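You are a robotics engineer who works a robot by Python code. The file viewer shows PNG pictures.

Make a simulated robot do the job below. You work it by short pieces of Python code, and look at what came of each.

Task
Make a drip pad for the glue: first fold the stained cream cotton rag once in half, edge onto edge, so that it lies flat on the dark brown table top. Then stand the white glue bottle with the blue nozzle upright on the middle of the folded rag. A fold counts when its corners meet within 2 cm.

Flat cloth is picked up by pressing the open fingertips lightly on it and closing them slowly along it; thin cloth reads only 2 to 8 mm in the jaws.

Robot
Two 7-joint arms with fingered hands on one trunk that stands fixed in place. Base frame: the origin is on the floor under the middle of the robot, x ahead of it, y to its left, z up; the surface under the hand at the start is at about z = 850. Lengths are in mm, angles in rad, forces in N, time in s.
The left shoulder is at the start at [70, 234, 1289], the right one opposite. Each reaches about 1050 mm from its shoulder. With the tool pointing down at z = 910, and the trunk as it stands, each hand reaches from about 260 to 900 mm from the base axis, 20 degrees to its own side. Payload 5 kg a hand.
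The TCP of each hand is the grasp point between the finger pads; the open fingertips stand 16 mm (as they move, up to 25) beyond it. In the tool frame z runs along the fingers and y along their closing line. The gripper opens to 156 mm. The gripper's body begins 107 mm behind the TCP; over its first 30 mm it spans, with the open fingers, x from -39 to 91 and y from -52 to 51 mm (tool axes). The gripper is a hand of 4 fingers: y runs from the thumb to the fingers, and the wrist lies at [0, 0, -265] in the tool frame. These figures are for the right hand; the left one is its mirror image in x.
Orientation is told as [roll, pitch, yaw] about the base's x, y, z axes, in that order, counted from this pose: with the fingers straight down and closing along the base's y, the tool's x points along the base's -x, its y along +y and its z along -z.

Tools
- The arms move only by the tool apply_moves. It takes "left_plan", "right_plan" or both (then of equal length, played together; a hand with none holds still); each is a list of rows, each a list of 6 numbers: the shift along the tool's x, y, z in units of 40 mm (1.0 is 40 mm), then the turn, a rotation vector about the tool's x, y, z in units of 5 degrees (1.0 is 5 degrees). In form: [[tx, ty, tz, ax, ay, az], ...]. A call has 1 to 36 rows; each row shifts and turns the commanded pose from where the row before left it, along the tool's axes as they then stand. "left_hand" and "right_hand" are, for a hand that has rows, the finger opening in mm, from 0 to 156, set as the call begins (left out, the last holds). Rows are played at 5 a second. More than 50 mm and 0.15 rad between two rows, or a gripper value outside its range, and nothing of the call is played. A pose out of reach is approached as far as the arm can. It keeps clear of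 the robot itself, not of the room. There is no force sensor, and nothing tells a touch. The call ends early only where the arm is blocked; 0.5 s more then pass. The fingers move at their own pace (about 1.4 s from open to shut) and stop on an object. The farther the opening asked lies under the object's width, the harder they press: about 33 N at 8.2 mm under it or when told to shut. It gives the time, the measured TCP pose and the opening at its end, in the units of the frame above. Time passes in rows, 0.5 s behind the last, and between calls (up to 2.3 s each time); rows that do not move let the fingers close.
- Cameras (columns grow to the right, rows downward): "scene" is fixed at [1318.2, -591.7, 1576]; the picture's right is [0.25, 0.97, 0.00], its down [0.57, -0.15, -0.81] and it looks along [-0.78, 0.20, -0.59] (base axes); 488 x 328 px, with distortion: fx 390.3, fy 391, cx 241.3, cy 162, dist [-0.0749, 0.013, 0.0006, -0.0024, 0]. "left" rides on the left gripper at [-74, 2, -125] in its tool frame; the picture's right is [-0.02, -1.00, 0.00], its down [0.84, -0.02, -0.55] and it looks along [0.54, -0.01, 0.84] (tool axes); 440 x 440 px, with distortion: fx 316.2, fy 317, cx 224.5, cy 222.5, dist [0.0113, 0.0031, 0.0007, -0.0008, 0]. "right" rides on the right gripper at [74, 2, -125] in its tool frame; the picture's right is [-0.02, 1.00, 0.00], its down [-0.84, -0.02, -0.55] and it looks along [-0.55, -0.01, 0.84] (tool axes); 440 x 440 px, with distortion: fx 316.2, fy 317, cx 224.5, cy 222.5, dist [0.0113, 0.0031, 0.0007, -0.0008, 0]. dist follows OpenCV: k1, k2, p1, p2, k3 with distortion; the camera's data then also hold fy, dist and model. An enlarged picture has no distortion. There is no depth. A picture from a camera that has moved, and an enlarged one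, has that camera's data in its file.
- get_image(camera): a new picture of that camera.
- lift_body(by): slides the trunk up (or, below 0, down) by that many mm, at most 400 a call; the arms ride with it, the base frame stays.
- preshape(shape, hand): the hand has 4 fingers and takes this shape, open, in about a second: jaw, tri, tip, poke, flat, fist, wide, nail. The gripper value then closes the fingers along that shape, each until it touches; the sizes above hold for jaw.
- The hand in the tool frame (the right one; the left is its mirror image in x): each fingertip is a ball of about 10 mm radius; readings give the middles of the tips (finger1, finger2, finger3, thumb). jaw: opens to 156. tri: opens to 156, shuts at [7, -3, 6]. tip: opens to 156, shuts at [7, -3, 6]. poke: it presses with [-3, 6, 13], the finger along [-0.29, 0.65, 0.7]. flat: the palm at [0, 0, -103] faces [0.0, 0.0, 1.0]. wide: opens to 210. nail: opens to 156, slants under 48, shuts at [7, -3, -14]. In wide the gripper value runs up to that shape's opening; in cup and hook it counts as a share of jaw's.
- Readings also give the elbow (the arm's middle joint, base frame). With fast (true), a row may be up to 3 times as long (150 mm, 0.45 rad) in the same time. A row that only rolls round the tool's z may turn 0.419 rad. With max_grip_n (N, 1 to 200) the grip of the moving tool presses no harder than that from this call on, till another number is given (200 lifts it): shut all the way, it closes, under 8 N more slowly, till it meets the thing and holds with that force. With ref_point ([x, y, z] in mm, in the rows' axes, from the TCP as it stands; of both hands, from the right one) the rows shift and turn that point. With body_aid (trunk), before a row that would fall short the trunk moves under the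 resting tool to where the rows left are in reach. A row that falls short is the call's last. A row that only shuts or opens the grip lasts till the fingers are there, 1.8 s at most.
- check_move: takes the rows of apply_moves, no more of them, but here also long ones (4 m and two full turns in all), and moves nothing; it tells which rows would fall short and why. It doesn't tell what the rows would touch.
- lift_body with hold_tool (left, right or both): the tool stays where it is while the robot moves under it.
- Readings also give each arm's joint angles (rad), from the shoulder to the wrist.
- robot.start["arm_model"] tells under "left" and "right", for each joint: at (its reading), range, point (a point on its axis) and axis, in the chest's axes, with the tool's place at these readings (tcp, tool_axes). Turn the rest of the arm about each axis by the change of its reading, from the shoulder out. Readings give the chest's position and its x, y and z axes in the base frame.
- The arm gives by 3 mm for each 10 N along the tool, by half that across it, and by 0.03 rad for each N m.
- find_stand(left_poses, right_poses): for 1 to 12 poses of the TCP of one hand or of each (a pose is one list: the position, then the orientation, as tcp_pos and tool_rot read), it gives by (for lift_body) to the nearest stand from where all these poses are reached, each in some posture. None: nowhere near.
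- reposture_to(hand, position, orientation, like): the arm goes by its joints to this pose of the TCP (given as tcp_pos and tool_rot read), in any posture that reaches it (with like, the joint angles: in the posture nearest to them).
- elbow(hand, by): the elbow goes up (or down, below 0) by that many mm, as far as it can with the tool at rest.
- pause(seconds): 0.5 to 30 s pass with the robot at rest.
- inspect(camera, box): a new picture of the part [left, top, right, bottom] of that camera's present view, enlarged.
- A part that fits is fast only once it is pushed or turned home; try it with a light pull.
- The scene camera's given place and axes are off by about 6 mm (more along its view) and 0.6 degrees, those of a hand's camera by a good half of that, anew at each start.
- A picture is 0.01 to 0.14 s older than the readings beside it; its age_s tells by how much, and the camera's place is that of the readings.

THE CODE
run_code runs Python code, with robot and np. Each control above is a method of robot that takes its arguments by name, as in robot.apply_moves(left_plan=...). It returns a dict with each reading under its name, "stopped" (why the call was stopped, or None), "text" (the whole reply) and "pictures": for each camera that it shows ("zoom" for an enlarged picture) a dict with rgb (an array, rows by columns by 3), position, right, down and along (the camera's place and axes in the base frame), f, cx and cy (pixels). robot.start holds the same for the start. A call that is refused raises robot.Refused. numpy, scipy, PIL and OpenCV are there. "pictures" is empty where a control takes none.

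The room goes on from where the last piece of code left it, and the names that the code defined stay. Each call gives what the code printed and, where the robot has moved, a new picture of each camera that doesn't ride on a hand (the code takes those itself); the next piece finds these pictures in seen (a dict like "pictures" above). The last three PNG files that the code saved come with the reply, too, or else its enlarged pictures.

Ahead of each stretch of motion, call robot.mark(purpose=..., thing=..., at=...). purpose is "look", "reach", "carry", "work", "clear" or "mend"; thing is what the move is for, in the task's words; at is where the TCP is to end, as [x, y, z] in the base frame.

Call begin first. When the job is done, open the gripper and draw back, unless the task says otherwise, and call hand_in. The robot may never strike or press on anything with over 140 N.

Request:
begin()

```text
The code runs in /workdir/runs/start0.
time_s: 0.0
left_tcp_pos: [615.9, 33.3, 1085.3]
left_tool_rot: [0.0, -0.001, 0.001]
left_grip_width: 155.9
left_shape: jaw
left_fingertips: [[-22.1, 88.1, 5.5], [22.4, 88.3, 5.6], [22.2, -87.9, 6.5], [-21.7, -88.4, 5.4]]
left_joint angles: [1.555, 0.539, -1.414, 1.457, -1.602, 1.717, -0.656]
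left_elbow: [388.7, 387.0, 1290.1]
right_tcp_pos: [491.8, -371.9, 1171.5]
right_tool_rot: [0.0, -0.001, -0.002]
right_grip_width: 155.9
right_shape: jaw
right_fingertips: [[21.6, 86.9, 5.8], [-22.1, 86.6, 5.9], [-21.9, -86.4, 6.0], [22.2, -86.8, 5.9]]
right_joint angles: [-0.045, 1.972, 0.169, 1.887, -1.154, 1.553, 1.927]
right_elbow: [107.5, -554.0, 1430.5]
trunk travel left (down, up): [-675.0, 265.0]
chest position: [0.5, -0.3, 1288.2]
chest axes: [[1.0, 0.0, -0.0002], [0.0, 1.0, 0.0001], [0.0002, -0.0001, 1.0]]
at 0 s; pictures: scene
```

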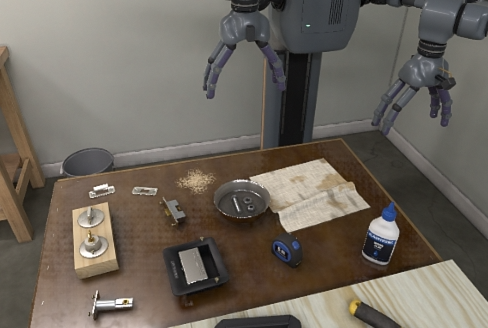

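```python
import numpy as np, cv2
from PIL import Image
print(robot.start.keys())
print(robot.start['arm_model'])
for k,v in robot.start['pictures'].items():
    print(k,{a:b for a,b in v.items() if a!='rgb'})
z=robot.inspect(camera='scene',box=[230,140,420,290])
print({a:b for a,b in z['pictures']['zoom'].items() if a!='rgb'}, z['pictures']['zoom']['rgb'].shape)
Image.fromarray(z['pictures']['zoom']['rgb']).save('z0.png')
L=robot.get_image(camera='left');R=robot.get_image(camera='right')
print(L['text'])
Image.fromarray(L['pictures']['left']['rgb']).resize((880,880),Image.BICUBIC).save('l0.png')
Image.fromarray(R['pictures']['right']['rgb']).resize((880,880),Image.BICUBIC).save('r0.png')
print({a:b for a,b in L['pictures']['left'].items() if a!='rgb'})
print({a:b for a,b in R['pictures']['right'].items() if a!='rgb'})
```

```text
dict_keys(['stopped', 'text', 'time_s', 'left_tcp_pos', 'left_tool_rot', 'left_grip_width', 'left_shape', 'left_fingertips', 'left_joint angles', 'left_elbow', 'right_tcp_pos', 'right_tool_rot', 'right_grip_width', 'right_shape', 'right_fingertips', 'right_joint angles', 'right_elbow', 'trunk travel left (down, up)', 'chest position', 'chest axes', 'pictures', 'arm_model'])
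{'left': {'at': [1.55474, 0.54, -1.41372, 1.457, -1.60151, 1.71723, -0.65694], 'range': [[-1.15192, 2.96706], [-0.40143, 2.56563], [-2.56563, 2.56563], [0.03491, 2.51327], [-2.86234, 2.86234], [-2.00713, 2.00713], [-3.00197, 3.00197]], 'point': [[69.8, 157.2, 0.1], [69.8, 233.8, 0.1], [160.2, 288.0, -1.4], [387.9, 386.6, 0.1], [495.7, 300.7, 18.9], [615.7, 34.1, 60.9], [615.7, 34.1, 5.9]], 'axis': [[0.0, -1.0, 0.0001], [0.0159, 0.0001, 0.9999], [-0.8576, -0.5141, 0.0137], [0.0648, -0.1344, -0.9888], [-0.6044, 0.7832, -0.146], [0.7917, 0.6109, -0.0002], [0.0001, 0.0002, 1.0]], 'slides': [False, False, False, False, False, False, False], 'tcp': [615.7, 34.1, -203.8], 'tool_axes': [[-1.0, -0.0003, 0.0001], [-0.0003, 1.0, -0.0002], [-0.0001, -0.0002, -1.0]]}, 'right': {'at': [-0.04468, 1.97309, 0.16895, 1.886, -1.15314, 1.55422, 1.92772], 'range': [[-1.15192, 2.96706], [-0.40143, 2.56563], [-2.56563, 2.56563], [0.03491, 2.51327], [-2.86234, 2.86234], [-2.00713, 2.00713], [-3.00197, 3.00197]], 'point': [[69.8, -156.8, 0.1], [69.8, -233.4, 0.1], [71.6, -330.4, 41.4], [108.5, -554.6, 141.2], [245.9, -535.6, 152.4], [491.7, -372.0, 147.8], [491.7, -372.0, 92.8]], 'axis': [[0.0, -1.0, 0.0001], [-0.999, 0.0, 0.0445], [0.0174, -0.9201, 0.3912], [-0.1277, 0.3861, 0.9136], [0.9374, 0.3479, -0.016], [-0.3479, 0.9375, -0.0009], [0.0009, -0.0006, -1.0]], 'slides': [False, False, False, False, False, False, False], 'tcp': [491.9, -372.2, -116.9], 'tool_axes': [[-1.0, 0.0015, -0.0009], [0.0015, 1.0, -0.0006], [0.0009, -0.0006, -1.0]]}}
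scene {'position': array([1318.2, -591.7, 1576. ]), 'right': array([0.2528, 0.9675, 0.    ]), 'down': array([ 0.5672, -0.1482, -0.8101]), 'along': array([-0.7838,  0.2048, -0.5863]), 'f': 390.3, 'cx': 241.3, 'cy': 162.0, 'fy': 391.0, 'dist': array([-0.0749,  0.013 ,  0.0006, -0.0024,  0.    ]), 'model': 'radial', 'age_s': 0.082}
right {'position': array([ 419.3, -371. , 1296.6]), 'right': array([ 2.540e-02,  9.997e-01, -7.000e-04]), 'down': array([ 0.8385, -0.021 ,  0.5446]), 'along': array([ 0.5444, -0.0144, -0.8387]), 'f': 316.2, 'cx': 224.5, 'cy': 222.5, 'fy': 317.0, 'dist': array([ 0.0113,  0.0031,  0.0007, -0.0008,  0.    ]), 'model': 'radial', 'age_s': 0.082}
left {'position': array([ 688.6,   37.7, 1210.5]), 'right': array([ 2.520e-02, -9.997e-01,  7.000e-04]), 'down': array([-0.8381, -0.0207,  0.5451]), 'along': array([-0.5449, -0.0143, -0.8384]), 'f': 316.2, 'cx': 224.5, 'cy': 222.5, 'fy': 317.0, 'dist': array([ 0.0113,  0.0031,  0.0007, -0.0008,  0.    ]), 'model': 'radial', 'age_s': 0.089}
{'position': array([1318.2, -591.7, 1576. ]), 'right': array([0.2528, 0.9675, 0.    ]), 'down': array([ 0.5672, -0.1482, -0.8101]), 'along': array([-0.7838,  0.2048, -0.5863]), 'f': 833.3, 'cx': 59.9, 'cy': 47.7, 'age_s': 0.082} (327, 488, 3)
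taken
{'position': array([ 688.6,   37.7, 1210.5]), 'right': array([ 2.520e-02, -9.997e-01,  7.000e-04]), 'down': array([-0.8381, -0.0207,  0.5451]), 'along': array([-0.5449, -0.0143, -0.8384]), 'f': 316.2, 'cx': 224.5, 'cy': 222.5, 'fy': 317.0, 'dist': array([ 0.0113,  0.0031,  0.0007, -0.0008,  0.    ]), 'model': 'radial', 'age_s': 0.089}
{'position': array([ 419.3, -371. , 1296.6]), 'right': array([ 2.540e-02,  9.997e-01, -7.000e-04]), 'down': array([ 0.8385, -0.021 ,  0.5446]), 'along': array([ 0.5444, -0.0144, -0.8387]), 'f': 316.2, 'cx': 224.5, 'cy': 222.5, 'fy': 317.0, 'dist': array([ 0.0113,  0.0031,  0.0007, -0.0008,  0.    ]), 'model': 'radial', 'age_s': 0.082}
at 0 s; pictures: z0.png, l0.png, r0.png
```

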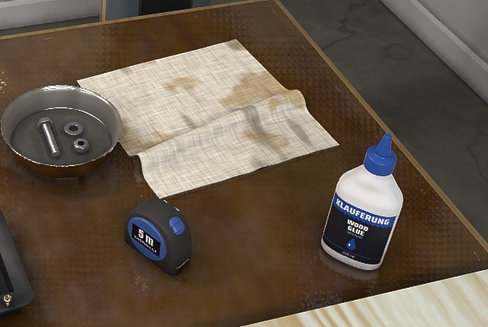

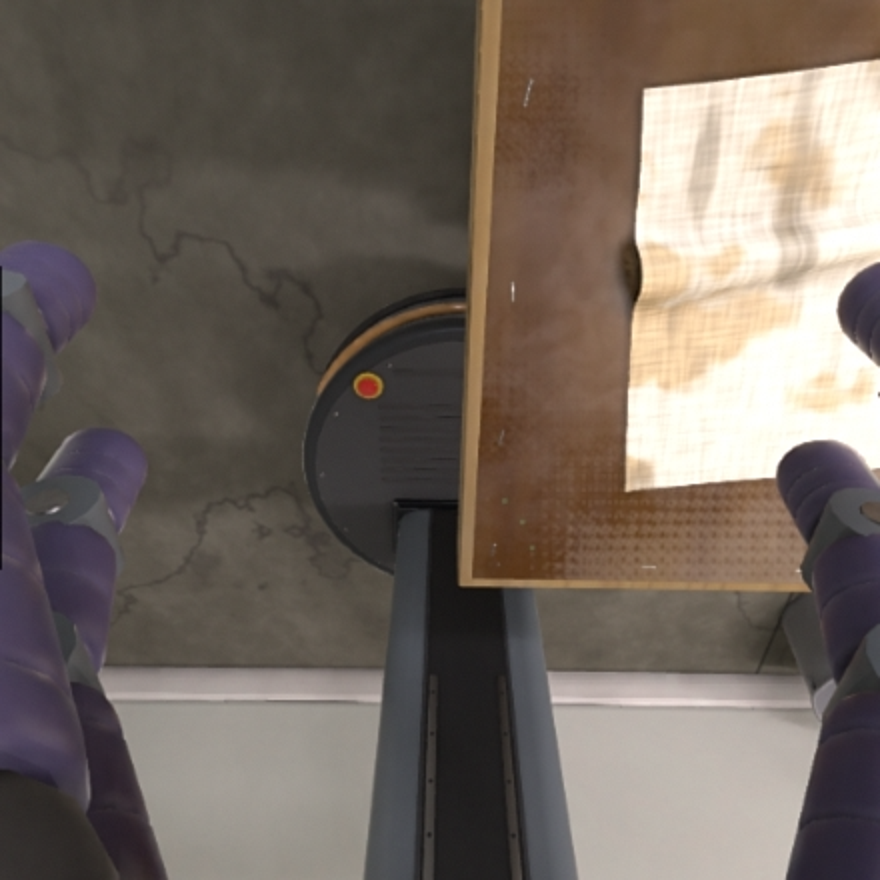

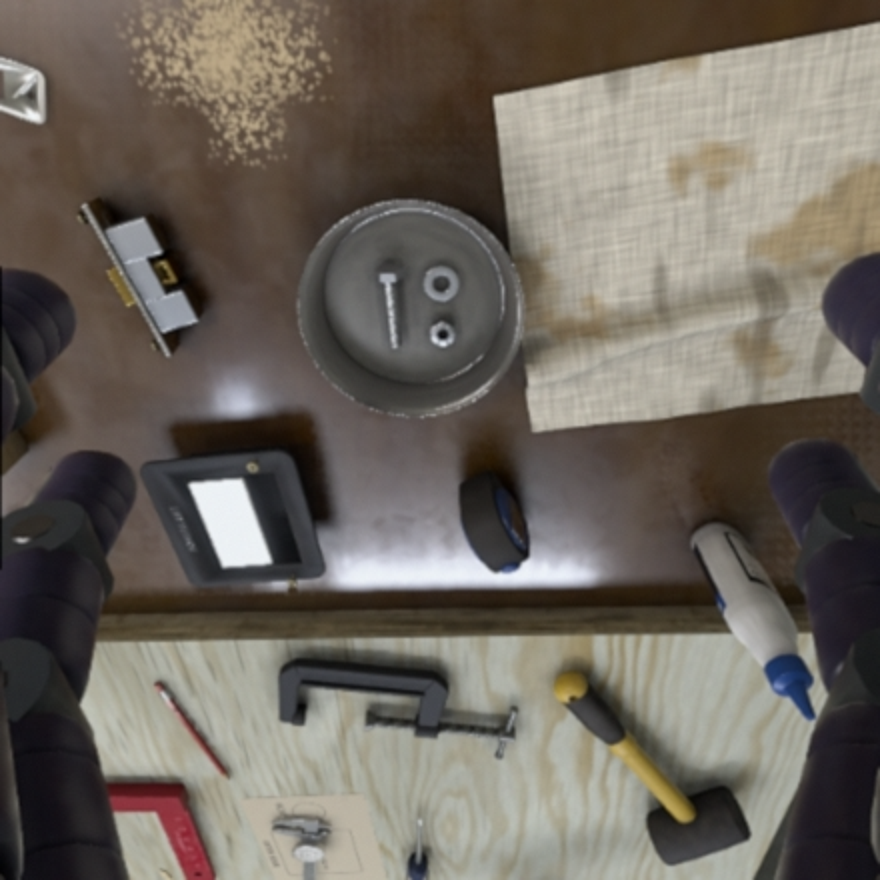

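```python
def ray(c,u,v):
    if 'dist' in c and c.get('dist') is not None:
        K=np.array([[c['f'],0,c['cx']],[0,c.get('fy',c['f']),c['cy']],[0,0,1]])
        p=cv2.undistortPoints(np.array([[[u,v]]],float),K,np.array(c['dist'],float))[0,0]
    else:
        p=np.array([(u-c['cx'])/c['f'],(v-c['cy'])/c.get('fy',c['f'])])
    d=np.array(c['right'])*p[0]+np.array(c['down'])*p[1]+np.array(c['along'])
    return np.array(c['position'],float),d/np.linalg.norm(d)
def onz(c,u,v,z=850):
    o,d=ray(c,u,v); return o+d*(z-o[2])/d[2]
def tri(*obs):
    A=np.zeros((3,3));b=np.zeros(3);rs=[]
    for c,u,v in obs:
        o,d=ray(c,u,v);M=np.eye(3)-np.outer(d,d);A+=M;b+=M@o;rs.append((o,M))
    p=np.linalg.solve(A,b)
    return p.round(1),[round(float(np.linalg.norm(M@(p-o))),1) for o,M in rs]
def proj(c,P):
    P=np.atleast_2d(np.array(P,float))-np.array(c['position'])
    X=np.stack([P@np.array(c['right']),P@np.array(c['down']),P@np.array(c['along'])],1)
    K=np.array([[c['f'],0,c['cx']],[0,c.get('fy',c['f']),c['cy']],[0,0,1]])
    d=np.array(c['dist'],float) if c.get('dist') is not None else np.zeros(5)
    return cv2.projectPoints(X,np.zeros(3),np.zeros(3),K,d)[0][:,0]
def zoom(cam,box,name,s=2):
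    z=robot.inspect(camera=cam,box=box)['pictures']['zoom']
    im=Image.fromarray(z['rgb']); im.resize((im.width*s,im.height*s),Image.BICUBIC).save(name)
    return z
def save(c,name,s=2):
    im=Image.fromarray(c['rgb']); im.resize((im.width*s,im.height*s),Image.BICUBIC).save(name)
L0=L['pictures']['left'];R0=R['pictures']['right'];S0=robot.start['pictures']['scene']
Z1=zoom('scene',[240,148,380,242],'z1.png')
Z2=zoom('scene',[330,190,440,275],'z2.png')
Z3=zoom('right',[230,0,440,230],'z3.png')
for z in (Z1,Z2,Z3): print(z['rgb'].shape,z['f'],z['cx'],z['cy'])
```

```text
(327, 488, 3) 1340.4 4.3 48.9
(327, 488, 3) 1455.6 -304.1 -104.8
(440, 440, 3) 609.1 11.2 425.5
at 0 s; pictures: z1.png, z2.png, z3.png
```

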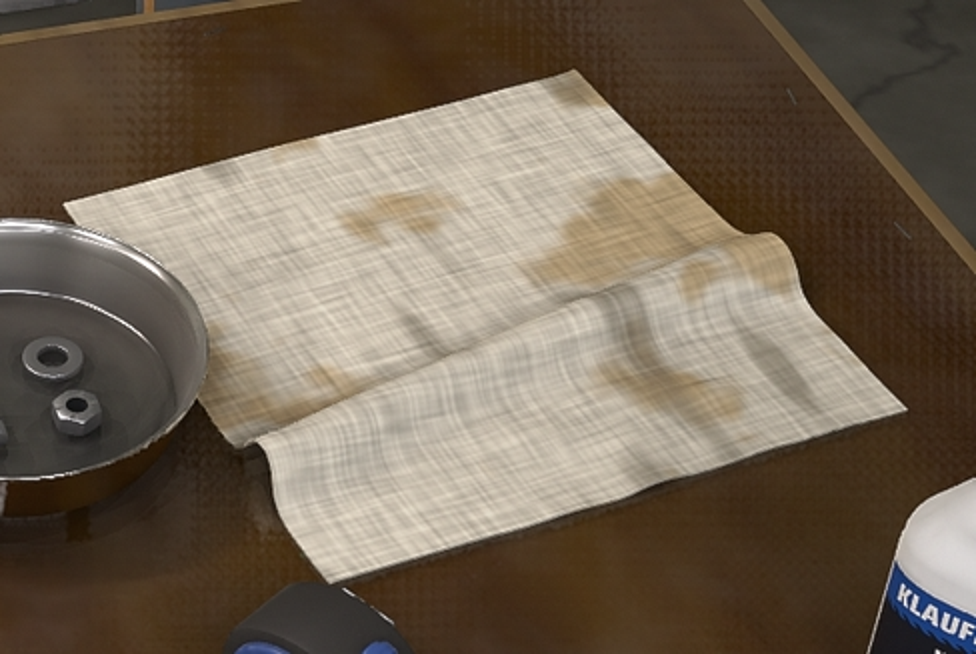

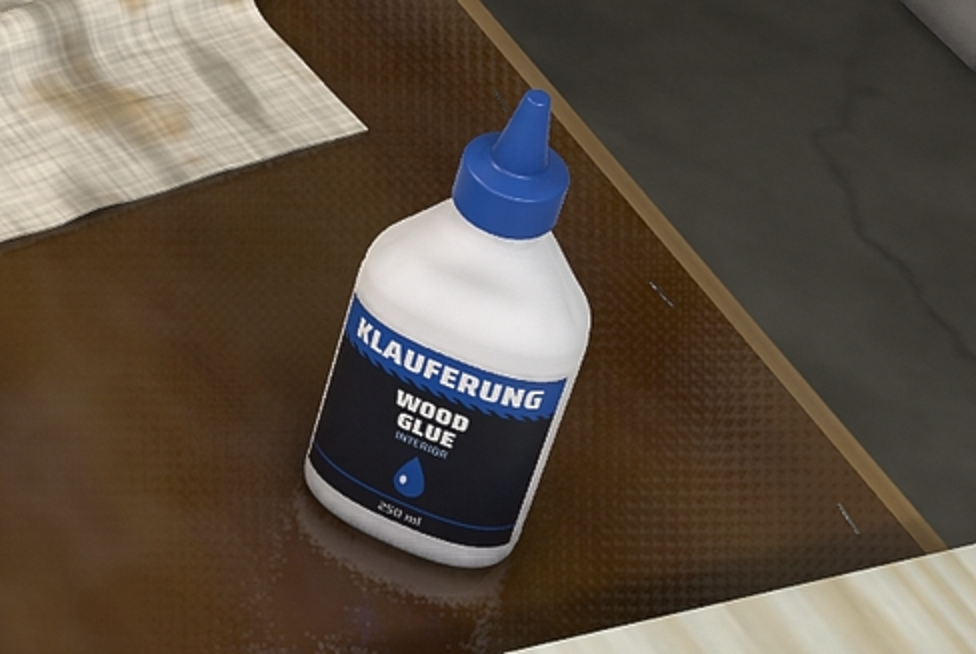

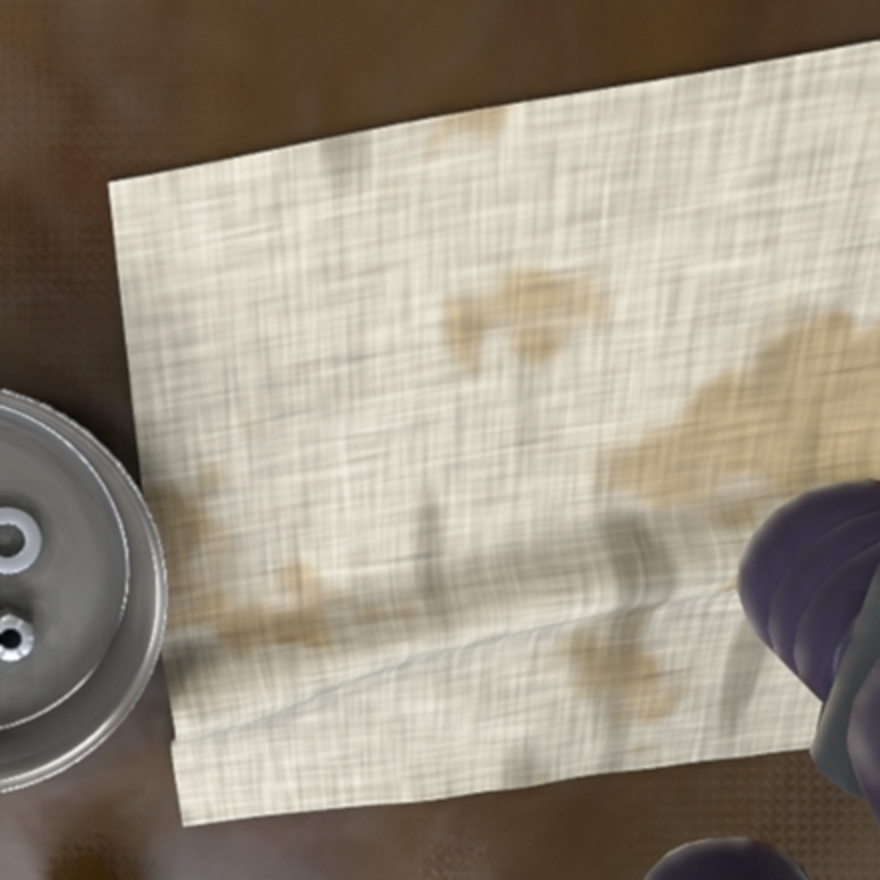

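```python
h=lambda u,v:((u+.5)/2-.5,(v+.5)/2-.5)
def ob(c,u,v): return (c,)+h(u,v)
print('A near-right',tri(ob(Z1,64,204),ob(Z3,109,182)),onz(*ob(Z1,64,204)),onz(*ob(Z3,109,182)))
print('B far-right',tri(ob(Z1,331,583),ob(Z3,184,826)),onz(*ob(Z1,331,583)),onz(*ob(Z3,184,826)))
print('C far-left',tri(ob(Z1,908,408),ob(L0,643,89)),onz(*ob(Z1,908,408)),onz(*ob(L0,643,89)))
print('D near-left',tri(ob(Z1,575,69),ob(L0,625,491)),onz(*ob(Z1,575,69)),onz(*ob(L0,625,491)))
print('ridge R',tri(ob(Z1,257,439),ob(Z3,172,741)))
print('ridge L',tri(ob(Z1,772,233),ob(L0,640,275)))
print('nozzle',tri(ob(Z2,538,93),ob(R0,811,716)))
print('table corner',onz(*ob(L0,459,585)), onz(S0,341,139),tri(ob(L0,459,585),(S0,341,139)))
print('stain',tri(ob(Z1,410,210),ob(Z3,530,305)))
print('nut',tri(ob(Z1,77,404),ob(Z3,9,638)))
for u,v in [(300,305),(523,305),(410,200),(410,416)]: print('dish',onz(*ob(R0,u,v),z=885))
for u,v in [(460,480),(495,475),(528,555),(500,572)]: print('tape',onz(*ob(R0,u,v),z=880))
for u,v in [(305,480),(400,550),(490,568),(518,545)]: print('bottle',onz(*ob(Z2,u,v),z=852))
```

```text
A near-right (array([ 451.9, -343.4,  868.1]), [2.2, 2.2]) [ 430.12555989 -334.79845154  850.        ] [ 452.80182822 -344.39433959  850.        ]
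B far-right (array([ 688.1, -309.1,  866.6]), [2.1, 2.1]) [ 673.32051367 -300.23926035  850.        ] [ 697.8139897  -308.88716494  850.        ]
C far-left (array([664.8, -57.4, 869.7]), [4.9, 4.9]) [641.72499559 -44.87566826 850.        ] [667.31992945 -59.30233137 850.        ]
D near-left (array([427. , -90.5, 870.3]), [6.0, 6.0]) [392.0581898  -75.40229441 850.        ] [418.8490395  -94.52574815 850.        ]
ridge R (array([ 634.7, -319.6,  891.5]), [1.3, 1.3])
ridge L (array([578.1, -70.1, 887. ]), [9.2, 9.2])
nozzle (array([ 814.5, -133.9, 1034.8]), [1.9, 1.9])
table corner [322.99444009  20.695698   850.        ] [303.49602719  32.05756995 850.        ] (array([329. ,  19.7, 862.6]), [4.9, 4.9])
stain (array([ 491.3, -202.8,  865.1]), [4.2, 4.2])
nut (array([ 594.1, -378.4,  886.8]), [2.4, 2.4])
dish [ 570.6879475  -476.43919575  885.        ]
dish [ 574.39582206 -325.3269698   885.        ]
dish [ 505.00220535 -397.87403332  885.        ]
dish [ 659.30524878 -407.1358308   885.        ]
tape [ 723.32300237 -370.45574819  880.        ]
tape [ 719.03659673 -342.03565183  880.        ]
tape [ 806.51585211 -311.68940779  880.        ]
tape [ 826.43223361 -336.06768858  880.        ]
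bottle [ 787.53695024 -151.52081861  852.        ]
bottle [ 820.36756969 -136.84562016  852.        ]
bottle [ 833.68889908 -113.52804962  852.        ]
bottle [ 827.92990563 -100.15704009  852.        ]
at 0 s; pictures: none, as the robot has not moved
```

```python
def ortho(c,z,x0=380,x1=880,y0=-500,y1=40,s=1.5):
    xs=np.arange(x0,x1,1/s);ys=np.arange(y0,y1,1/s)
    X,Y=np.meshgrid(xs,ys,indexing='ij')   # rows: x down, cols: y right
    uv=proj(c,np.stack([X.ravel(),Y.ravel(),np.full(X.size,z)],1)).reshape(X.shape+(2,)).astype(np.float32)
    im=cv2.remap(c['rgb'],uv[...,0],uv[...,1],cv2.INTER_CUBIC)
    im=np.ascontiguousarray(im)
    for x in range(int(np.ceil(x0/50)*50),x1,50):
        cv2.line(im,(0,int((x-x0)*s)),(8,int((x-x0)*s)),(0,255,0),1);cv2.putText(im,str(x),(10,int((x-x0)*s)+4),0,.4,(0,255,0))
        for y in range(int(np.ceil(y0/50)*50),y1,50): cv2.circle(im,(int((y-y0)*s),int((x-x0)*s)),1,(255,0,0),-1)
    for y in range(int(np.ceil(y0/50)*50),y1,50): cv2.putText(im,str(y),(int((y-y0)*s)-14,12),0,.4,(0,255,0))
    return im
Z4=zoom('left',[290,20,440,260],'z4.png')
Z5=zoom('scene',[195,0,295,105],'z5.png')
Z6=zoom('scene',[365,45,465,140],'z6.png')
for z in (Z4,Z5,Z6): print(z['rgb'].shape,z['f'],z['cx'],z['cy'])
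from scipy.spatial.transform import Rotation as Rot
R00=np.diag([-1.,1,-1])
def Rof(rpy): return Rot.from_euler('xyz',rpy).as_matrix()@R00
def tips(r,hand): return np.array(r[hand+'_tcp_pos'])+np.array(r[hand+'_fingertips'])@Rof(r[hand+'_tool_rot']).T
st=robot.start
print(proj(Z5,tips(st,'right'))*2+.5); print(proj(Z6,tips(st,'left'))*2+.5)
print(proj(L0,tips(st,'left'))*2+.5); print(proj(R0,tips(st,'right'))*2+.5)
```

```text
(440, 440, 3) 583.2 29.5 370.9
(327, 488, 3) 1191.3 231.8 501.2
(327, 488, 3) 1293.2 -347.6 401.1
[[667.04484457 525.49711061]
 [701.73644249 571.47677629]
 [266.85409174 622.06966373]
 [244.90394024 572.27122573]]
[[686.18068188 563.86511275]
 [609.54416458 507.47545841]
 [203.16663419 568.74802744]
 [266.47895119 626.50225527]]
[[ 51.17833001 302.65216366]
 [107.29637761 472.33891709]
 [797.93530606 482.85725466]
 [868.32283745 323.44132765]]
[[856.4272887  304.31185349]
 [798.21598229 470.80767639]
 [117.79636524 482.70416168]
 [ 52.82203429 319.08420945]]
at 0 s; pictures: z4.png, z5.png, z6.png
```

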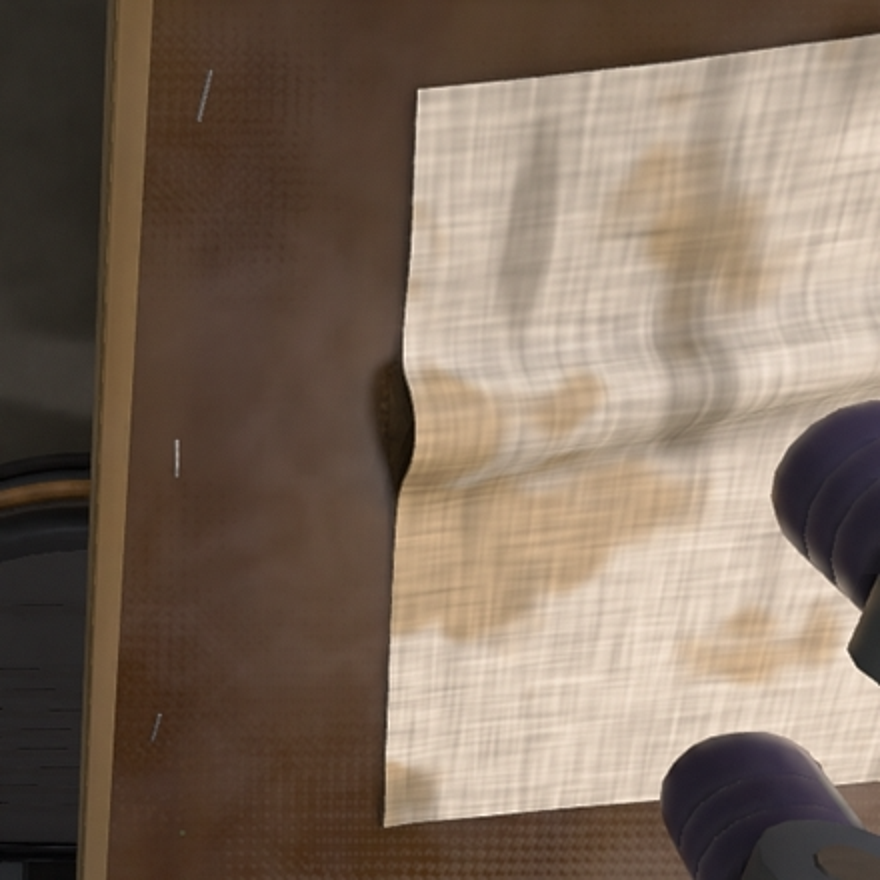

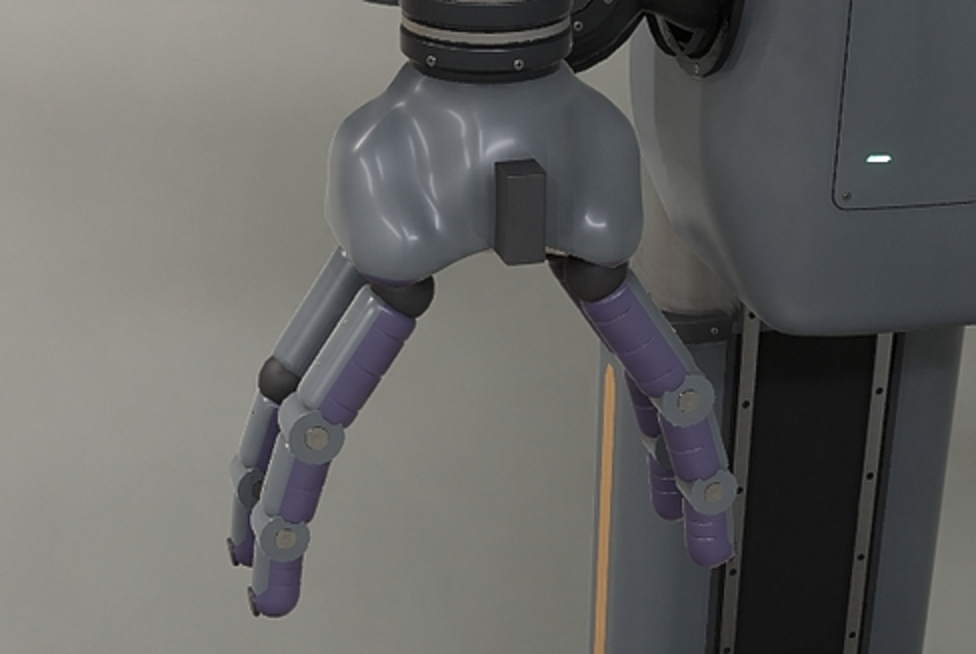

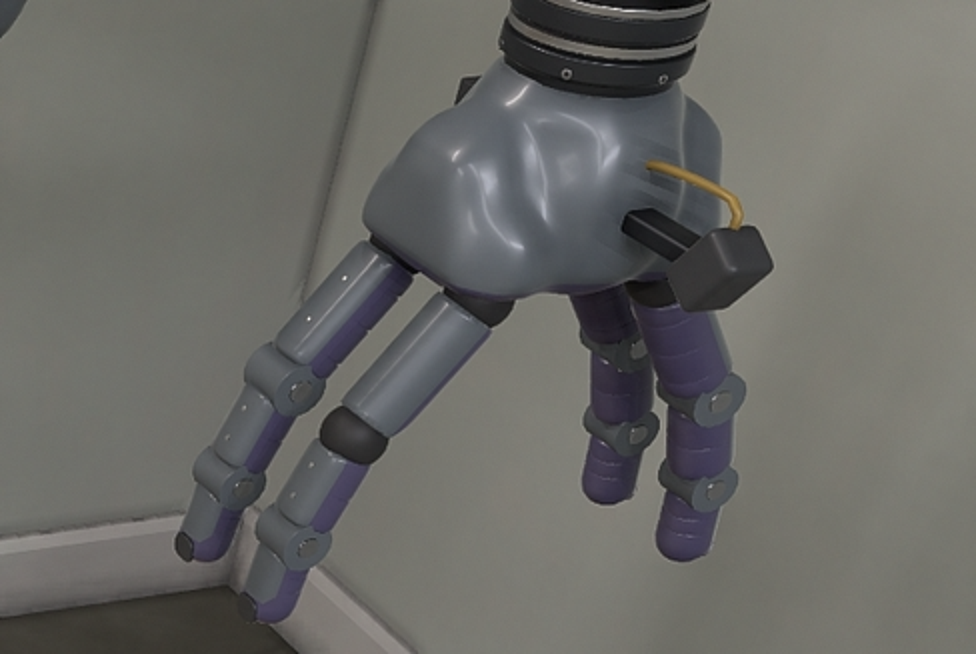

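```python
from scipy.optimize import least_squares
def corr(c,p):
    B=np.stack([c['right'],c['down'],c['along']],1)
    B2=B@Rot.from_rotvec(np.radians(p[3:6])).as_matrix()
    d=dict(c);d['position']=np.array(c['position'])+B@p[:3];d['right'],d['down'],d['along']=B2.T
    return d
known=[]
for P,uv in zip(tips(st,'right'),[(670,498),(710,544),(275,594),(250,546)]): known.append(('s',Z5,P,h(*uv),1.5))
for P,uv in zip(tips(st,'left'),[(684,535),(609,478),(203,536),(269,598)]): known.append(('s',Z6,P,h(*uv),1.5))
pts={ # name: (flat?, obs)
'A':(1,[('s',Z1,h(64,204),.7),('r',Z3,h(109,182),.7)]),
'B':(1,[('s',Z1,h(331,583),.7),('r',Z3,h(184,826),.7)]),
'C':(1,[('s',Z1,h(908,408),.7),('l',Z4,h(418,89),.7)]),
'D':(1,[('s',Z1,h(575,69),.7),('l',Z4,h(385,826),.7)]),
'stain':(1,[('s',Z1,h(402,213),3),('r',Z3,h(525,310),3),('l',Z4,h(765,648),3)]),
'nut':(0,[('s',Z1,h(77,404),1),('r',Z3,h(9,638),1)]),
'nozzle':(0,[('s',Z2,h(538,95),1),('r',R0,h(811,715),1)]),
'scr1':(2,[('s',Z2,h(661,294),1),('l',Z4,h(205,96),1)]),
'scr2':(2,[('s',Z1,h(902,231),1),('l',Z4,h(177,458),1)]),
'scr3':(2,[('s',Z1,h(792,96),1),('l',Z4,h(157,727),1)]),
'ridgeR':(0,[('s',Z1,h(257,439),2),('r',Z3,h(172,741),2)]),
}
def solve(pts,known,verbose=True):
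    names=list(pts)
    x0=np.concatenate([np.zeros(18),[852]]+[tri(*[(c,)+tuple(uv) for k,c,uv,s in pts[n][1]])[0] if len(pts[n][1])>1 else onz(pts[n][1][0][1],*pts[n][1][0][2]) for n in names])
    sg={'s':[4,4,8,.4,.4,.4],'l':[2,2,3,.25,.25,.25],'r':[2,2,3,.25,.25,.25]}
    def f(x):
        cp={'s':x[:6],'l':x[6:12],'r':x[12:18]};r=[cp[k]/np.array(sg[k]) for k in 'slr']
        for k,c,P,uv,s in known: r.append((proj(corr(c,cp[k]),P)[0]-uv)/s)
        for i,n in enumerate(names):
            P=x[19+3*i:22+3*i]
            for k,c,uv,s in pts[n][1]: r.append((proj(corr(c,cp[k]),P)[0]-uv)/s)
            if pts[n][0]==1: r.append([(P[2]-x[18]-2.5)/1.])
            if pts[n][0]==2: r.append([(P[2]-x[18])/.3])
        return np.concatenate(r)
    s=least_squares(f,x0,loss='soft_l1');x=s.x
    cov=np.linalg.inv(s.jac.T@s.jac)
    if verbose:
        print('cost',s.cost,'table',x[18].round(1),'+-',np.sqrt(cov[18,18]).round(1));print(x[:18].reshape(3,6).round(2))
        for i,n in enumerate(names): print(n,x[19+3*i:22+3*i].round(1),[ (proj(corr(c,x[6*'slr'.index(k):][:6]),x[19+3*i:22+3*i])[0]-uv).round(1).tolist() for k,c,uv,s in pts[n][1]])
    return {'s':x[:6],'l':x[6:12],'r':x[12:18]},x[18],{n:x[19+3*i:22+3*i] for i,n in enumerate(names)}
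np.set_printoptions(suppress=True,linewidth=150)
for k in ('scr1','scr2','scr3'): print(k,tri(*[(c,)+tuple(uv) for _,c,uv,s in pts[k][1]]))
cp,zt,P=solve(pts,known)
```

```text
scr1 (array([689.5,  15.5, 821. ]), [34.4, 34.4])
scr2 (array([565.7,  -3.8, 869.2]), [4.7, 4.7])
scr3 (array([469.2,  -4.2, 870.4]), [5.2, 5.2])
cost 181.56816332504545 table 852.8 +- 2.2
[[-0.86  3.6  -6.76 -0.49 -0.08 -0.05]
 [-0.06  0.89  1.58 -0.02 -0.22  0.32]
 [ 0.35  0.53  6.95 -0.08  0.02  0.  ]]
A [ 456.9 -344.7  855.1] [[0.0, -0.1], [-0.0, 0.1]]
B [ 695.6 -310.   855.9] [[0.0, 0.2], [0.0, -0.2]]
C [665.  -58.3 855.5] [[1.0, 0.5], [0.3, 0.5]]
D [421.1 -90.9 855.7] [[-0.2, -0.0], [-0.2, -0.1]]
stain [ 498.9 -207.1  855.4] [[-1.4, -0.6], [-1.2, 2.1], [-2.9, 0.9]]
nut [ 600.9 -380.1  875.7] [[-0.5, 0.0], [0.5, 0.1]]
nozzle [ 821.2 -133.3 1026.6] [[-0.0, 0.0], [0.1, 0.0]]
scr1 [663.   -1.6 852.8] [[-77.6, -95.3], [-0.6, -1.4]]
scr2 [562.2  -2.1 852.8] [[0.8, -0.1], [0.5, 0.3]]
scr3 [462.1  -1.8 852.8] [[-0.1, 0.1], [-0.1, 0.0]]
ridgeR [ 641.7 -320.7  881. ] [[1.1, -0.2], [-1.1, -0.2]]
at 0 s; pictures: none, as the robot has not moved
```

```python
del pts['scr1']
cp,zt,P=solve(pts,known)
for a,b in ('AB','BC','CD','DA'): d=P[b]-P[a];print(a,b,np.linalg.norm(d).round(1),np.degrees(np.arctan2(d[1],d[0])).round(1))
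Z7=zoom('scene',[205,170,315,275],'z7.png')
Z8=zoom('right',[220,215,420,375],'z8.png')
o=ortho(corr(R0,cp['r']),zt+2.5)
Image.fromarray(o).save('o.png')
```

```text
cost 8.482900258615341 table 853.0 +- 2.2
[[-0.91  3.14 -6.88 -0.52 -0.08 -0.05]
 [ 0.19  0.68  4.17 -0.03 -0.15  0.3 ]
 [ 0.32  0.62  6.92 -0.1   0.02  0.  ]]
A [ 457.1 -344.7  855.1] [[0.0, -0.2], [-0.0, 0.1]]
B [ 695.8 -310.1  856.1] [[0.0, 0.2], [0.0, -0.2]]
C [664.1 -58.2 855.1] [[0.3, -0.0], [0.1, 0.1]]
D [421.5 -90.9 855.8] [[-0.1, 0.1], [-0.1, -0.0]]
stain [ 499.  -207.   855.5] [[-1.2, -0.7], [-0.9, 2.0], [-2.1, 0.9]]
nut [ 601.1 -380.2  875.8] [[-0.5, 0.0], [0.5, 0.1]]
nozzle [ 821.3 -133.3 1026.8] [[-0.0, 0.0], [0.1, 0.0]]
scr2 [561.9  -2.4 852.9] [[0.3, -0.4], [0.3, -0.0]]
scr3 [462.4  -2.2 853. ] [[-0.3, 0.1], [-0.2, -0.1]]
ridgeR [ 641.9 -320.7  881.1] [[1.1, -0.2], [-1.1, -0.2]]
A B 241.2 8.3
B C 253.8 97.2
C D 244.8 -172.3
D A 256.3 -82.0
at 0 s; pictures: z7.png, z8.png, o.png
```

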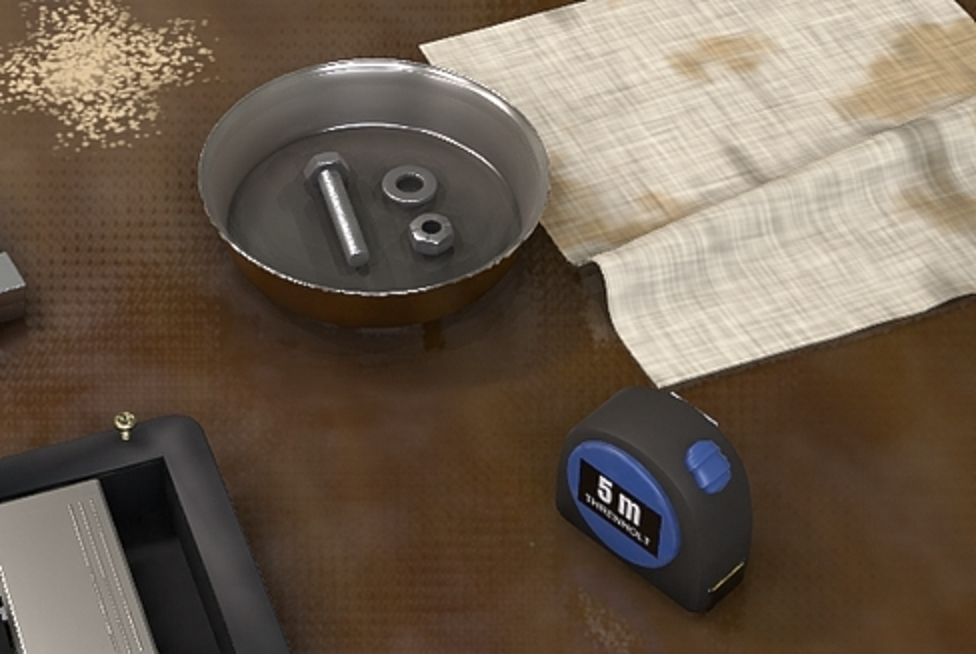

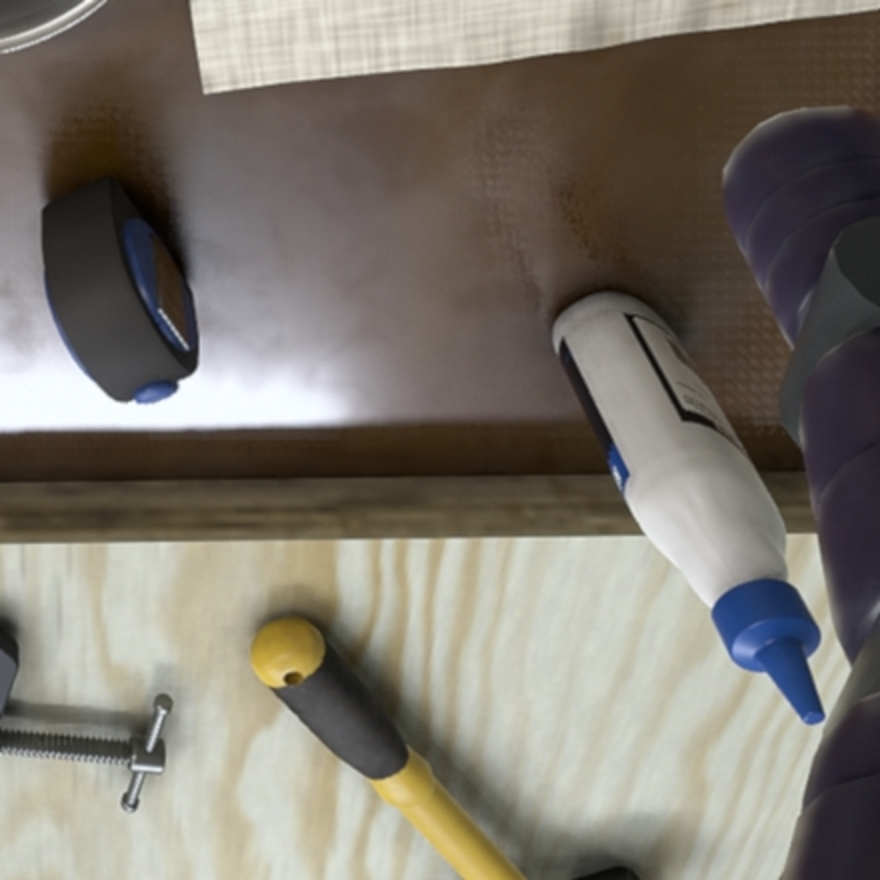

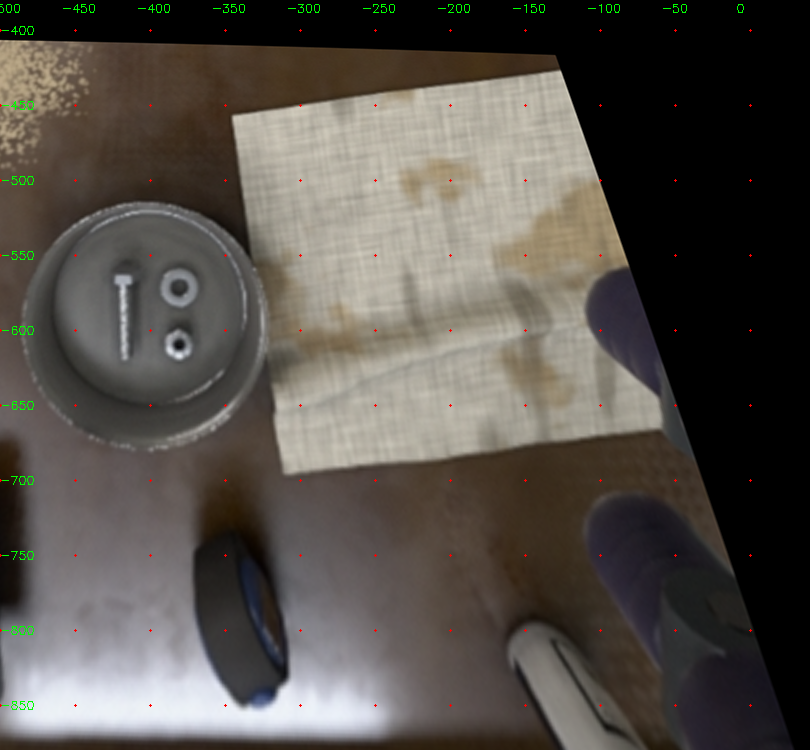

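```python
def onplane(c,u,v,p0,n):
    o,d=ray(c,u,v);return o+d*((p0-o)@n)/(d@n)
Z1c=corr(Z1,cp['s'])
for nm,(a,b),px in (('AB','AB',[(200,402),(220,428),(240,447),(248,445),(257,440),(266,450),(271,475),(274,505),(290,535),(310,560),(331,583)]),('DC','DC',[(575,69),(650,145),(715,212),(740,232),(755,235),(772,233),(788,246),(797,268),(802,292),(818,315),(860,360),(908,408)])):
    d=P[b]-P[a];d[2]=0;d/=np.linalg.norm(d);n=np.array([-d[1],d[0],0])
    Q=np.array([P[a]]+[onplane(*ob(Z1c,u,v),P[a],n) for u,v in px])
    print(nm,np.c_[(Q-P[a])@d,Q[:,2]].round(0).tolist(),np.linalg.norm(np.diff(Q,axis=0),axis=1).sum())
Z7c=corr(Z7,cp['s']);R0c=corr(R0,cp['r'])
obs=[ob(Z7c,*p) for p in [(199,185),(550,180),(370,60),(370,294),(250,95),(500,95),(250,262),(490,262)]]+[ob(R0c,*p) for p in [(299,305),(523,312),(410,200),(412,416)]]
def f(x): return [np.linalg.norm(onz(*o,z=x[2])[:2]-x[:2])-x[3] for o in obs]
s=least_squares(f,[580,-400,890,75]);print('dish',s.x.round(1),s.fun.round(1))
Z8c=corr(Z8,cp['r'])
print('tape',onz(*ob(Z7c,557,510),z=zt),onz(*ob(Z7c,700,612),z=zt),onz(*ob(Z7c,742,585),z=zt),onz(*ob(Z8c,110,179),z=zt),onz(*ob(Z8c,45,207),z=zt),tri(ob(Z7c,710,465),ob(Z8c,155,393)))

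def plan_rows(p0,R0_,way):
    rows=[];p=np.array(p0,float);R=R0_.copy()
    for q,Q in way:
        q=np.array(q,float)
        rows.append(list(R.T@(q-p)/40)+list(np.degrees(Rot.from_matrix(R.T@Q).as_rotvec())/5));p=q;R=Q
    return [[float(a) for a in r] for r in rows]
def Rz(a): return Rot.from_euler('z',a,degrees=True).as_matrix()
def Ry(a): return Rot.from_euler('y',a,degrees=True).as_matrix()
def Rt(yaw,tilt=0,ax=8): # tilt>0: fingers point away from the robot (along the rag's long axis)
    return Rz(ax)@Ry(-tilt)@Rz(yaw-ax)@R00
print(Rt(98,30))
for hand,g,e in (('right',[665,-278,868],[470,-308,880]),('left',[645,-95,868],[440,-122,880])):
  for yaw in (98,-82):
    for tilt in (0,30,50):
        g=np.array(g);e=np.array(e)
        way=[(g+[0,0,100],Rt(yaw)),(g,Rt(yaw)),((g+e)/2+[0,0,110],Rt(yaw,tilt/2)),(e,Rt(yaw,tilt))]
        rows=plan_rows(st[hand+'_tcp_pos'],Rof(st[hand+'_tool_rot']),way)
        print(hand,yaw,tilt,robot.check_move(**{hand+'_plan':rows})['text'])
```

```text
AB [[0.0, 855.0], [133.0, 853.0], [151.0, 854.0], [167.0, 859.0], [173.0, 865.0], [180.0, 874.0], [187.0, 875.0], [192.0, 867.0], [196.0, 855.0], [210.0, 851.0], [225.0, 853.0], [241.0, 856.0]] 262.9883452072622
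DC [[0.0, 856.0], [0.0, 856.0], [62.0, 856.0], [113.0, 855.0], [130.0, 858.0], [140.0, 863.0], [149.0, 871.0], [160.0, 873.0], [168.0, 867.0], [174.0, 859.0], [186.0, 856.0], [214.0, 855.0], [244.0, 855.0]] 255.92300965720815
dish [ 581.3 -400.1  894.8   74.1] [-0.1  0.5 -0.   0.  -0.5  0.5  0.9 -1.1 -0.5 -0.5  0.4  0.3]
tape [ 743.06940828 -369.35586484  852.9518162 ] [ 802.20942343 -333.36512836  852.9518162 ] [ 794.52130087 -313.79996831  852.9518162 ] [ 735.8881472  -344.29519343  852.9518162 ] [ 748.65723539 -369.51618818  852.9518162 ] (array([ 787.9, -330.1,  916.1]), [0.5, 0.5])
[[ 0.1391731  -0.8575973   0.49513403]
 [-0.99026807 -0.12052744  0.06958655]
 [-0.         -0.5        -0.8660254 ]]
right 98 0 every row is in reach
right fingertips at the last pose, as now bent (base frame): [[387.0, -343.0, 875.0], [381.0, -299.0, 875.0], [553.0, -275.0, 875.0], [559.0, -318.0, 875.0]]
right 98 30 every row is in reach
right fingertips at the last pose, as now bent (base frame): [[402.0, -341.0, 832.0], [395.0, -297.0, 832.0], [545.0, -276.0, 919.0], [551.0, -319.0, 919.0]]
right 98 50 right hand would fall short: row 4 (row 4: joint 5 at its end (1 is at the shoulder); short by 19.0 mm and 0.052 rad; another posture of the arm reaches the last pose; with body_aid the robot looks for a place from which the rows are in reach)
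right fingertips at the last pose, as now bent (base frame): [[423.0, -338.0, 810.0], [416.0, -294.0, 810.0], [527.0, -278.0, 943.0], [533.0, -322.0, 943.0]]
right -82 0 right hand would fall short: row 1, 2, 3, 4 (row 1: joint 2, 7 at its end (1 is at the shoulder); short by 39.0 mm and 0.192 rad; another posture of the arm reaches the last pose; with body_aid the robot looks for a place from which the rows are in reach)
right fingertips at the last pose, as now bent (base frame): [[553.0, -275.0, 875.0], [559.0, -318.0, 875.0], [387.0, -343.0, 875.0], [381.0, -299.0, 875.0]]
right -82 30 right hand would fall short: row 1, 2, 3, 4 (row 1: joint 2, 7 at its end (1 is at the shoulder); short by 39.0 mm and 0.192 rad; another posture of the arm reaches the last pose; with body_aid the robot looks for a place from which the rows are in reach)
right fingertips at the last pose, as now bent (base frame): [[545.0, -276.0, 919.0], [551.0, -319.0, 919.0], [402.0, -341.0, 832.0], [395.0, -297.0, 832.0]]
right -82 50 right hand would fall short: row 1, 2, 3, 4 (row 1: joint 2, 7 at its end (1 is at the shoulder); short by 39.0 mm and 0.192 rad; another posture of the arm reaches the last pose; with body_aid the robot looks for a place from which the rows are in reach)
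right fingertips at the last pose, as now bent (base frame): [[527.0, -278.0, 943.0], [533.0, -322.0, 943.0], [422.0, -338.0, 810.0], [416.0, -294.0, 810.0]]
left 98 0 every row is in reach
left fingertips at the last pose, as now bent (base frame): [[349.0, -112.0, 874.0], [355.0, -155.0, 874.0], [530.0, -131.0, 874.0], [524.0, -87.0, 874.0]]
left 98 30 every row is in reach
left fingertips at the last pose, as now bent (base frame): [[364.0, -110.0, 831.0], [370.0, -153.0, 831.0], [521.0, -132.0, 919.0], [515.0, -88.0, 919.0]]
left 98 50 every row is in reach
left fingertips at the last pose, as now bent (base frame): [[385.0, -107.0, 809.0], [391.0, -150.0, 809.0], [503.0, -135.0, 944.0], [497.0, -91.0, 944.0]]
left -82 0 every row is in reach
left fingertips at the last pose, as now bent (base frame): [[530.0, -131.0, 874.0], [524.0, -87.0, 874.0], [349.0, -112.0, 874.0], [355.0, -155.0, 874.0]]
left -82 30 every row is in reach
left fingertips at the last pose, as now bent (base frame): [[521.0, -132.0, 919.0], [515.0, -88.0, 919.0], [364.0, -110.0, 831.0], [370.0, -153.0, 831.0]]
left -82 50 every row is in reach
left fingertips at the last pose, as now bent (base frame): [[503.0, -135.0, 944.0], [497.0, -91.0, 944.0], [385.0, -107.0, 809.0], [391.0, -150.0, 809.0]]
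at 0 s; pictures: scene
```

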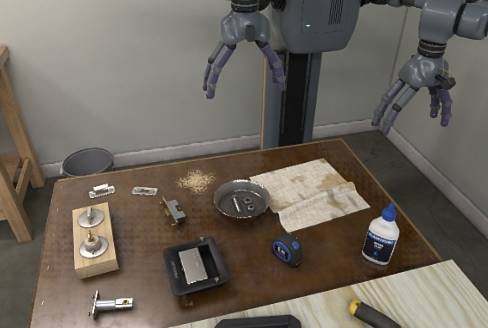

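```python
from scipy.spatial.transform import Slerp
cmd={k:(np.array(st[k+'_tcp_pos'],float),Rof(st[k+'_tool_rot'])) for k in ('left','right')}
last=st
def seg(a,b,n,ease=True,via=None):
    (p0,Ra),(p1,Rb)=a,b
    sl=Slerp([0,1],Rot.from_matrix([Ra,Rb]));out=[]
    for i in range(1,n+1):
        t=i/n
        if ease: t=0.5*t+0.5*(0.5-0.5*np.cos(np.pi*t))
        p=(1-t)*p0+t*np.array(p1) if via is None else (1-t)**2*p0+2*t*(1-t)*np.array(via)+t*t*np.array(p1)
        out.append((p,sl(t).as_matrix()))
    return out
def go(left=None,right=None,check=False,**kw):
    global last
    a={}
    for k,w in (('left',left),('right',right)):
        if w: a[k+'_plan']=plan_rows(*cmd[k],w)
    if check:
        for k,v in a.items(): v=np.array(v);print(k,len(v),'max step',(np.linalg.norm(v[:,:3],axis=1).max()*40).round(1),np.radians(np.linalg.norm(v[:,3:],axis=1).max()*5).round(3))
        print(robot.check_move(**a)['text']);return
    r=robot.apply_moves(**a,**kw);last=r
    for k,w in (('left',left),('right',right)):
        if w: cmd[k]=(np.array(w[-1][0],float),w[-1][1])
    show(r,[k for k,w in (('left',left),('right',right)) if w]);return r
def show(r,hs=('left','right')):
    print('t',r['time_s'],'stopped',r['stopped'])
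    for k in hs:
        print(k,'tcp',r[k+'_tcp_pos'],'err',(np.array(r[k+'_tcp_pos'])-cmd[k][0]).round(1),'rot',r[k+'_tool_rot'],'w',r[k+'_grip_width'],'\n   tips',r[k+'_fingertips'],'z',tips(r,k)[:,2].round(1))
ey=(P['C']-P['B'])*[1,1,0];ey/=np.linalg.norm(ey);ex=np.array([ey[1],-ey[0],0]);YAW=np.degrees(np.arctan2(ey[1],ey[0]))
gR=P['B']+34*ey-29*ex;gL=P['C']-34*ey-29*ex
gR[2]=gL[2]=915
wl=seg(cmd['left'],(gL,Rt(YAW)),16,via=gL+[0,20,110]);wr=seg(cmd['right'],(gR,Rt(YAW)),16,via=gR+[-20,-20,170])
print(gL,gR,YAW);go(wl,wr,check=True)
```

```text
[639.57179919 -95.59494529 915.        ] [ 662.75784453 -279.95329331  915.        ] 97.16823582751736
left_plan 16 max step 17.3 0.136
right_plan 16 max step 25.9 0.136
every row is in reach
left fingertips at the last pose, as now bent (base frame): [[549.0, -84.0, 909.0], [555.0, -128.0, 909.0], [729.0, -106.0, 909.0], [724.0, -62.0, 909.0]]
right fingertips at the last pose, as now bent (base frame): [[580.0, -313.0, 910.0], [574.0, -270.0, 910.0], [747.0, -248.0, 910.0], [752.0, -292.0, 910.0]]
at 0 s; pictures: scene
```

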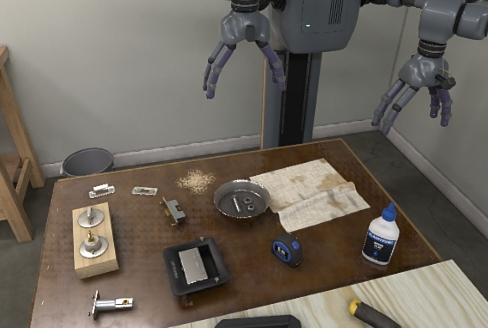

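```python
robot.mark(purpose='reach',thing='far edge of the stained cream cotton rag',at=[float(gR[0]),float(gR[1]),869.0])
r=go(wl,wr,left_hand=26,right_hand=26)
L1=robot.get_image(camera='left')['pictures']['left'];R1=robot.get_image(camera='right')['pictures']['right']
save(L1,'l1.png');save(R1,'r1.png');r1=r
for k,c in (('l',L1),('r',R1)):
    print(k,{n:(proj(corr(c,cp[k]),P[n])[0]*2+.5).round(0).tolist() for n in 'ABCD'})
print(proj(L1,tips(r,'left'))*2+.5,proj(R1,tips(r,'right'))*2+.5)
```

```text
t 3.7 stopped None
left tcp [638.8, -94.6, 915.2] err [-0.8  1.   0.2] rot [0.003, 0.001, 1.695] w 24.9 
   tips [[-22.8, 21.4, 5.5], [21.7, 22.8, 6.7], [21.9, -21.8, 6.5], [-22.6, -22.7, 7.0]] z [909.7 908.6 908.7 908.1]
right tcp [663.9, -281.2, 914.6] err [ 1.1 -1.2 -0.4] rot [0.006, 0.001, 1.694] w 25.3 
   tips [[21.4, 22.4, 6.3], [-22.2, 22.7, 6.4], [-22.1, -22.3, 5.8], [21.7, -22.4, 5.9]] z [908.5 908.3 908.6 908.6]
l {'A': [8.0, 745.0], 'B': [504.0, 745.0], 'C': [563.0, 197.0], 'D': [-366.0, 182.0]}
r {'A': [1284.0, 146.0], 'B': [339.0, 200.0], 'C': [403.0, 749.0], 'D': [915.0, 739.0]}
[[353.76079771 308.24532772]
 [359.15801666 474.365222  ]
 [534.35262495 478.87537254]
 [558.00815886 311.32178493]] [[550.72215667 317.30817329]
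 [541.24816946 479.52661489]
 [365.04151093 484.1168058 ]
 [344.94405638 321.47444996]]
at 4 s; pictures: scene, l1.png, r1.png
```

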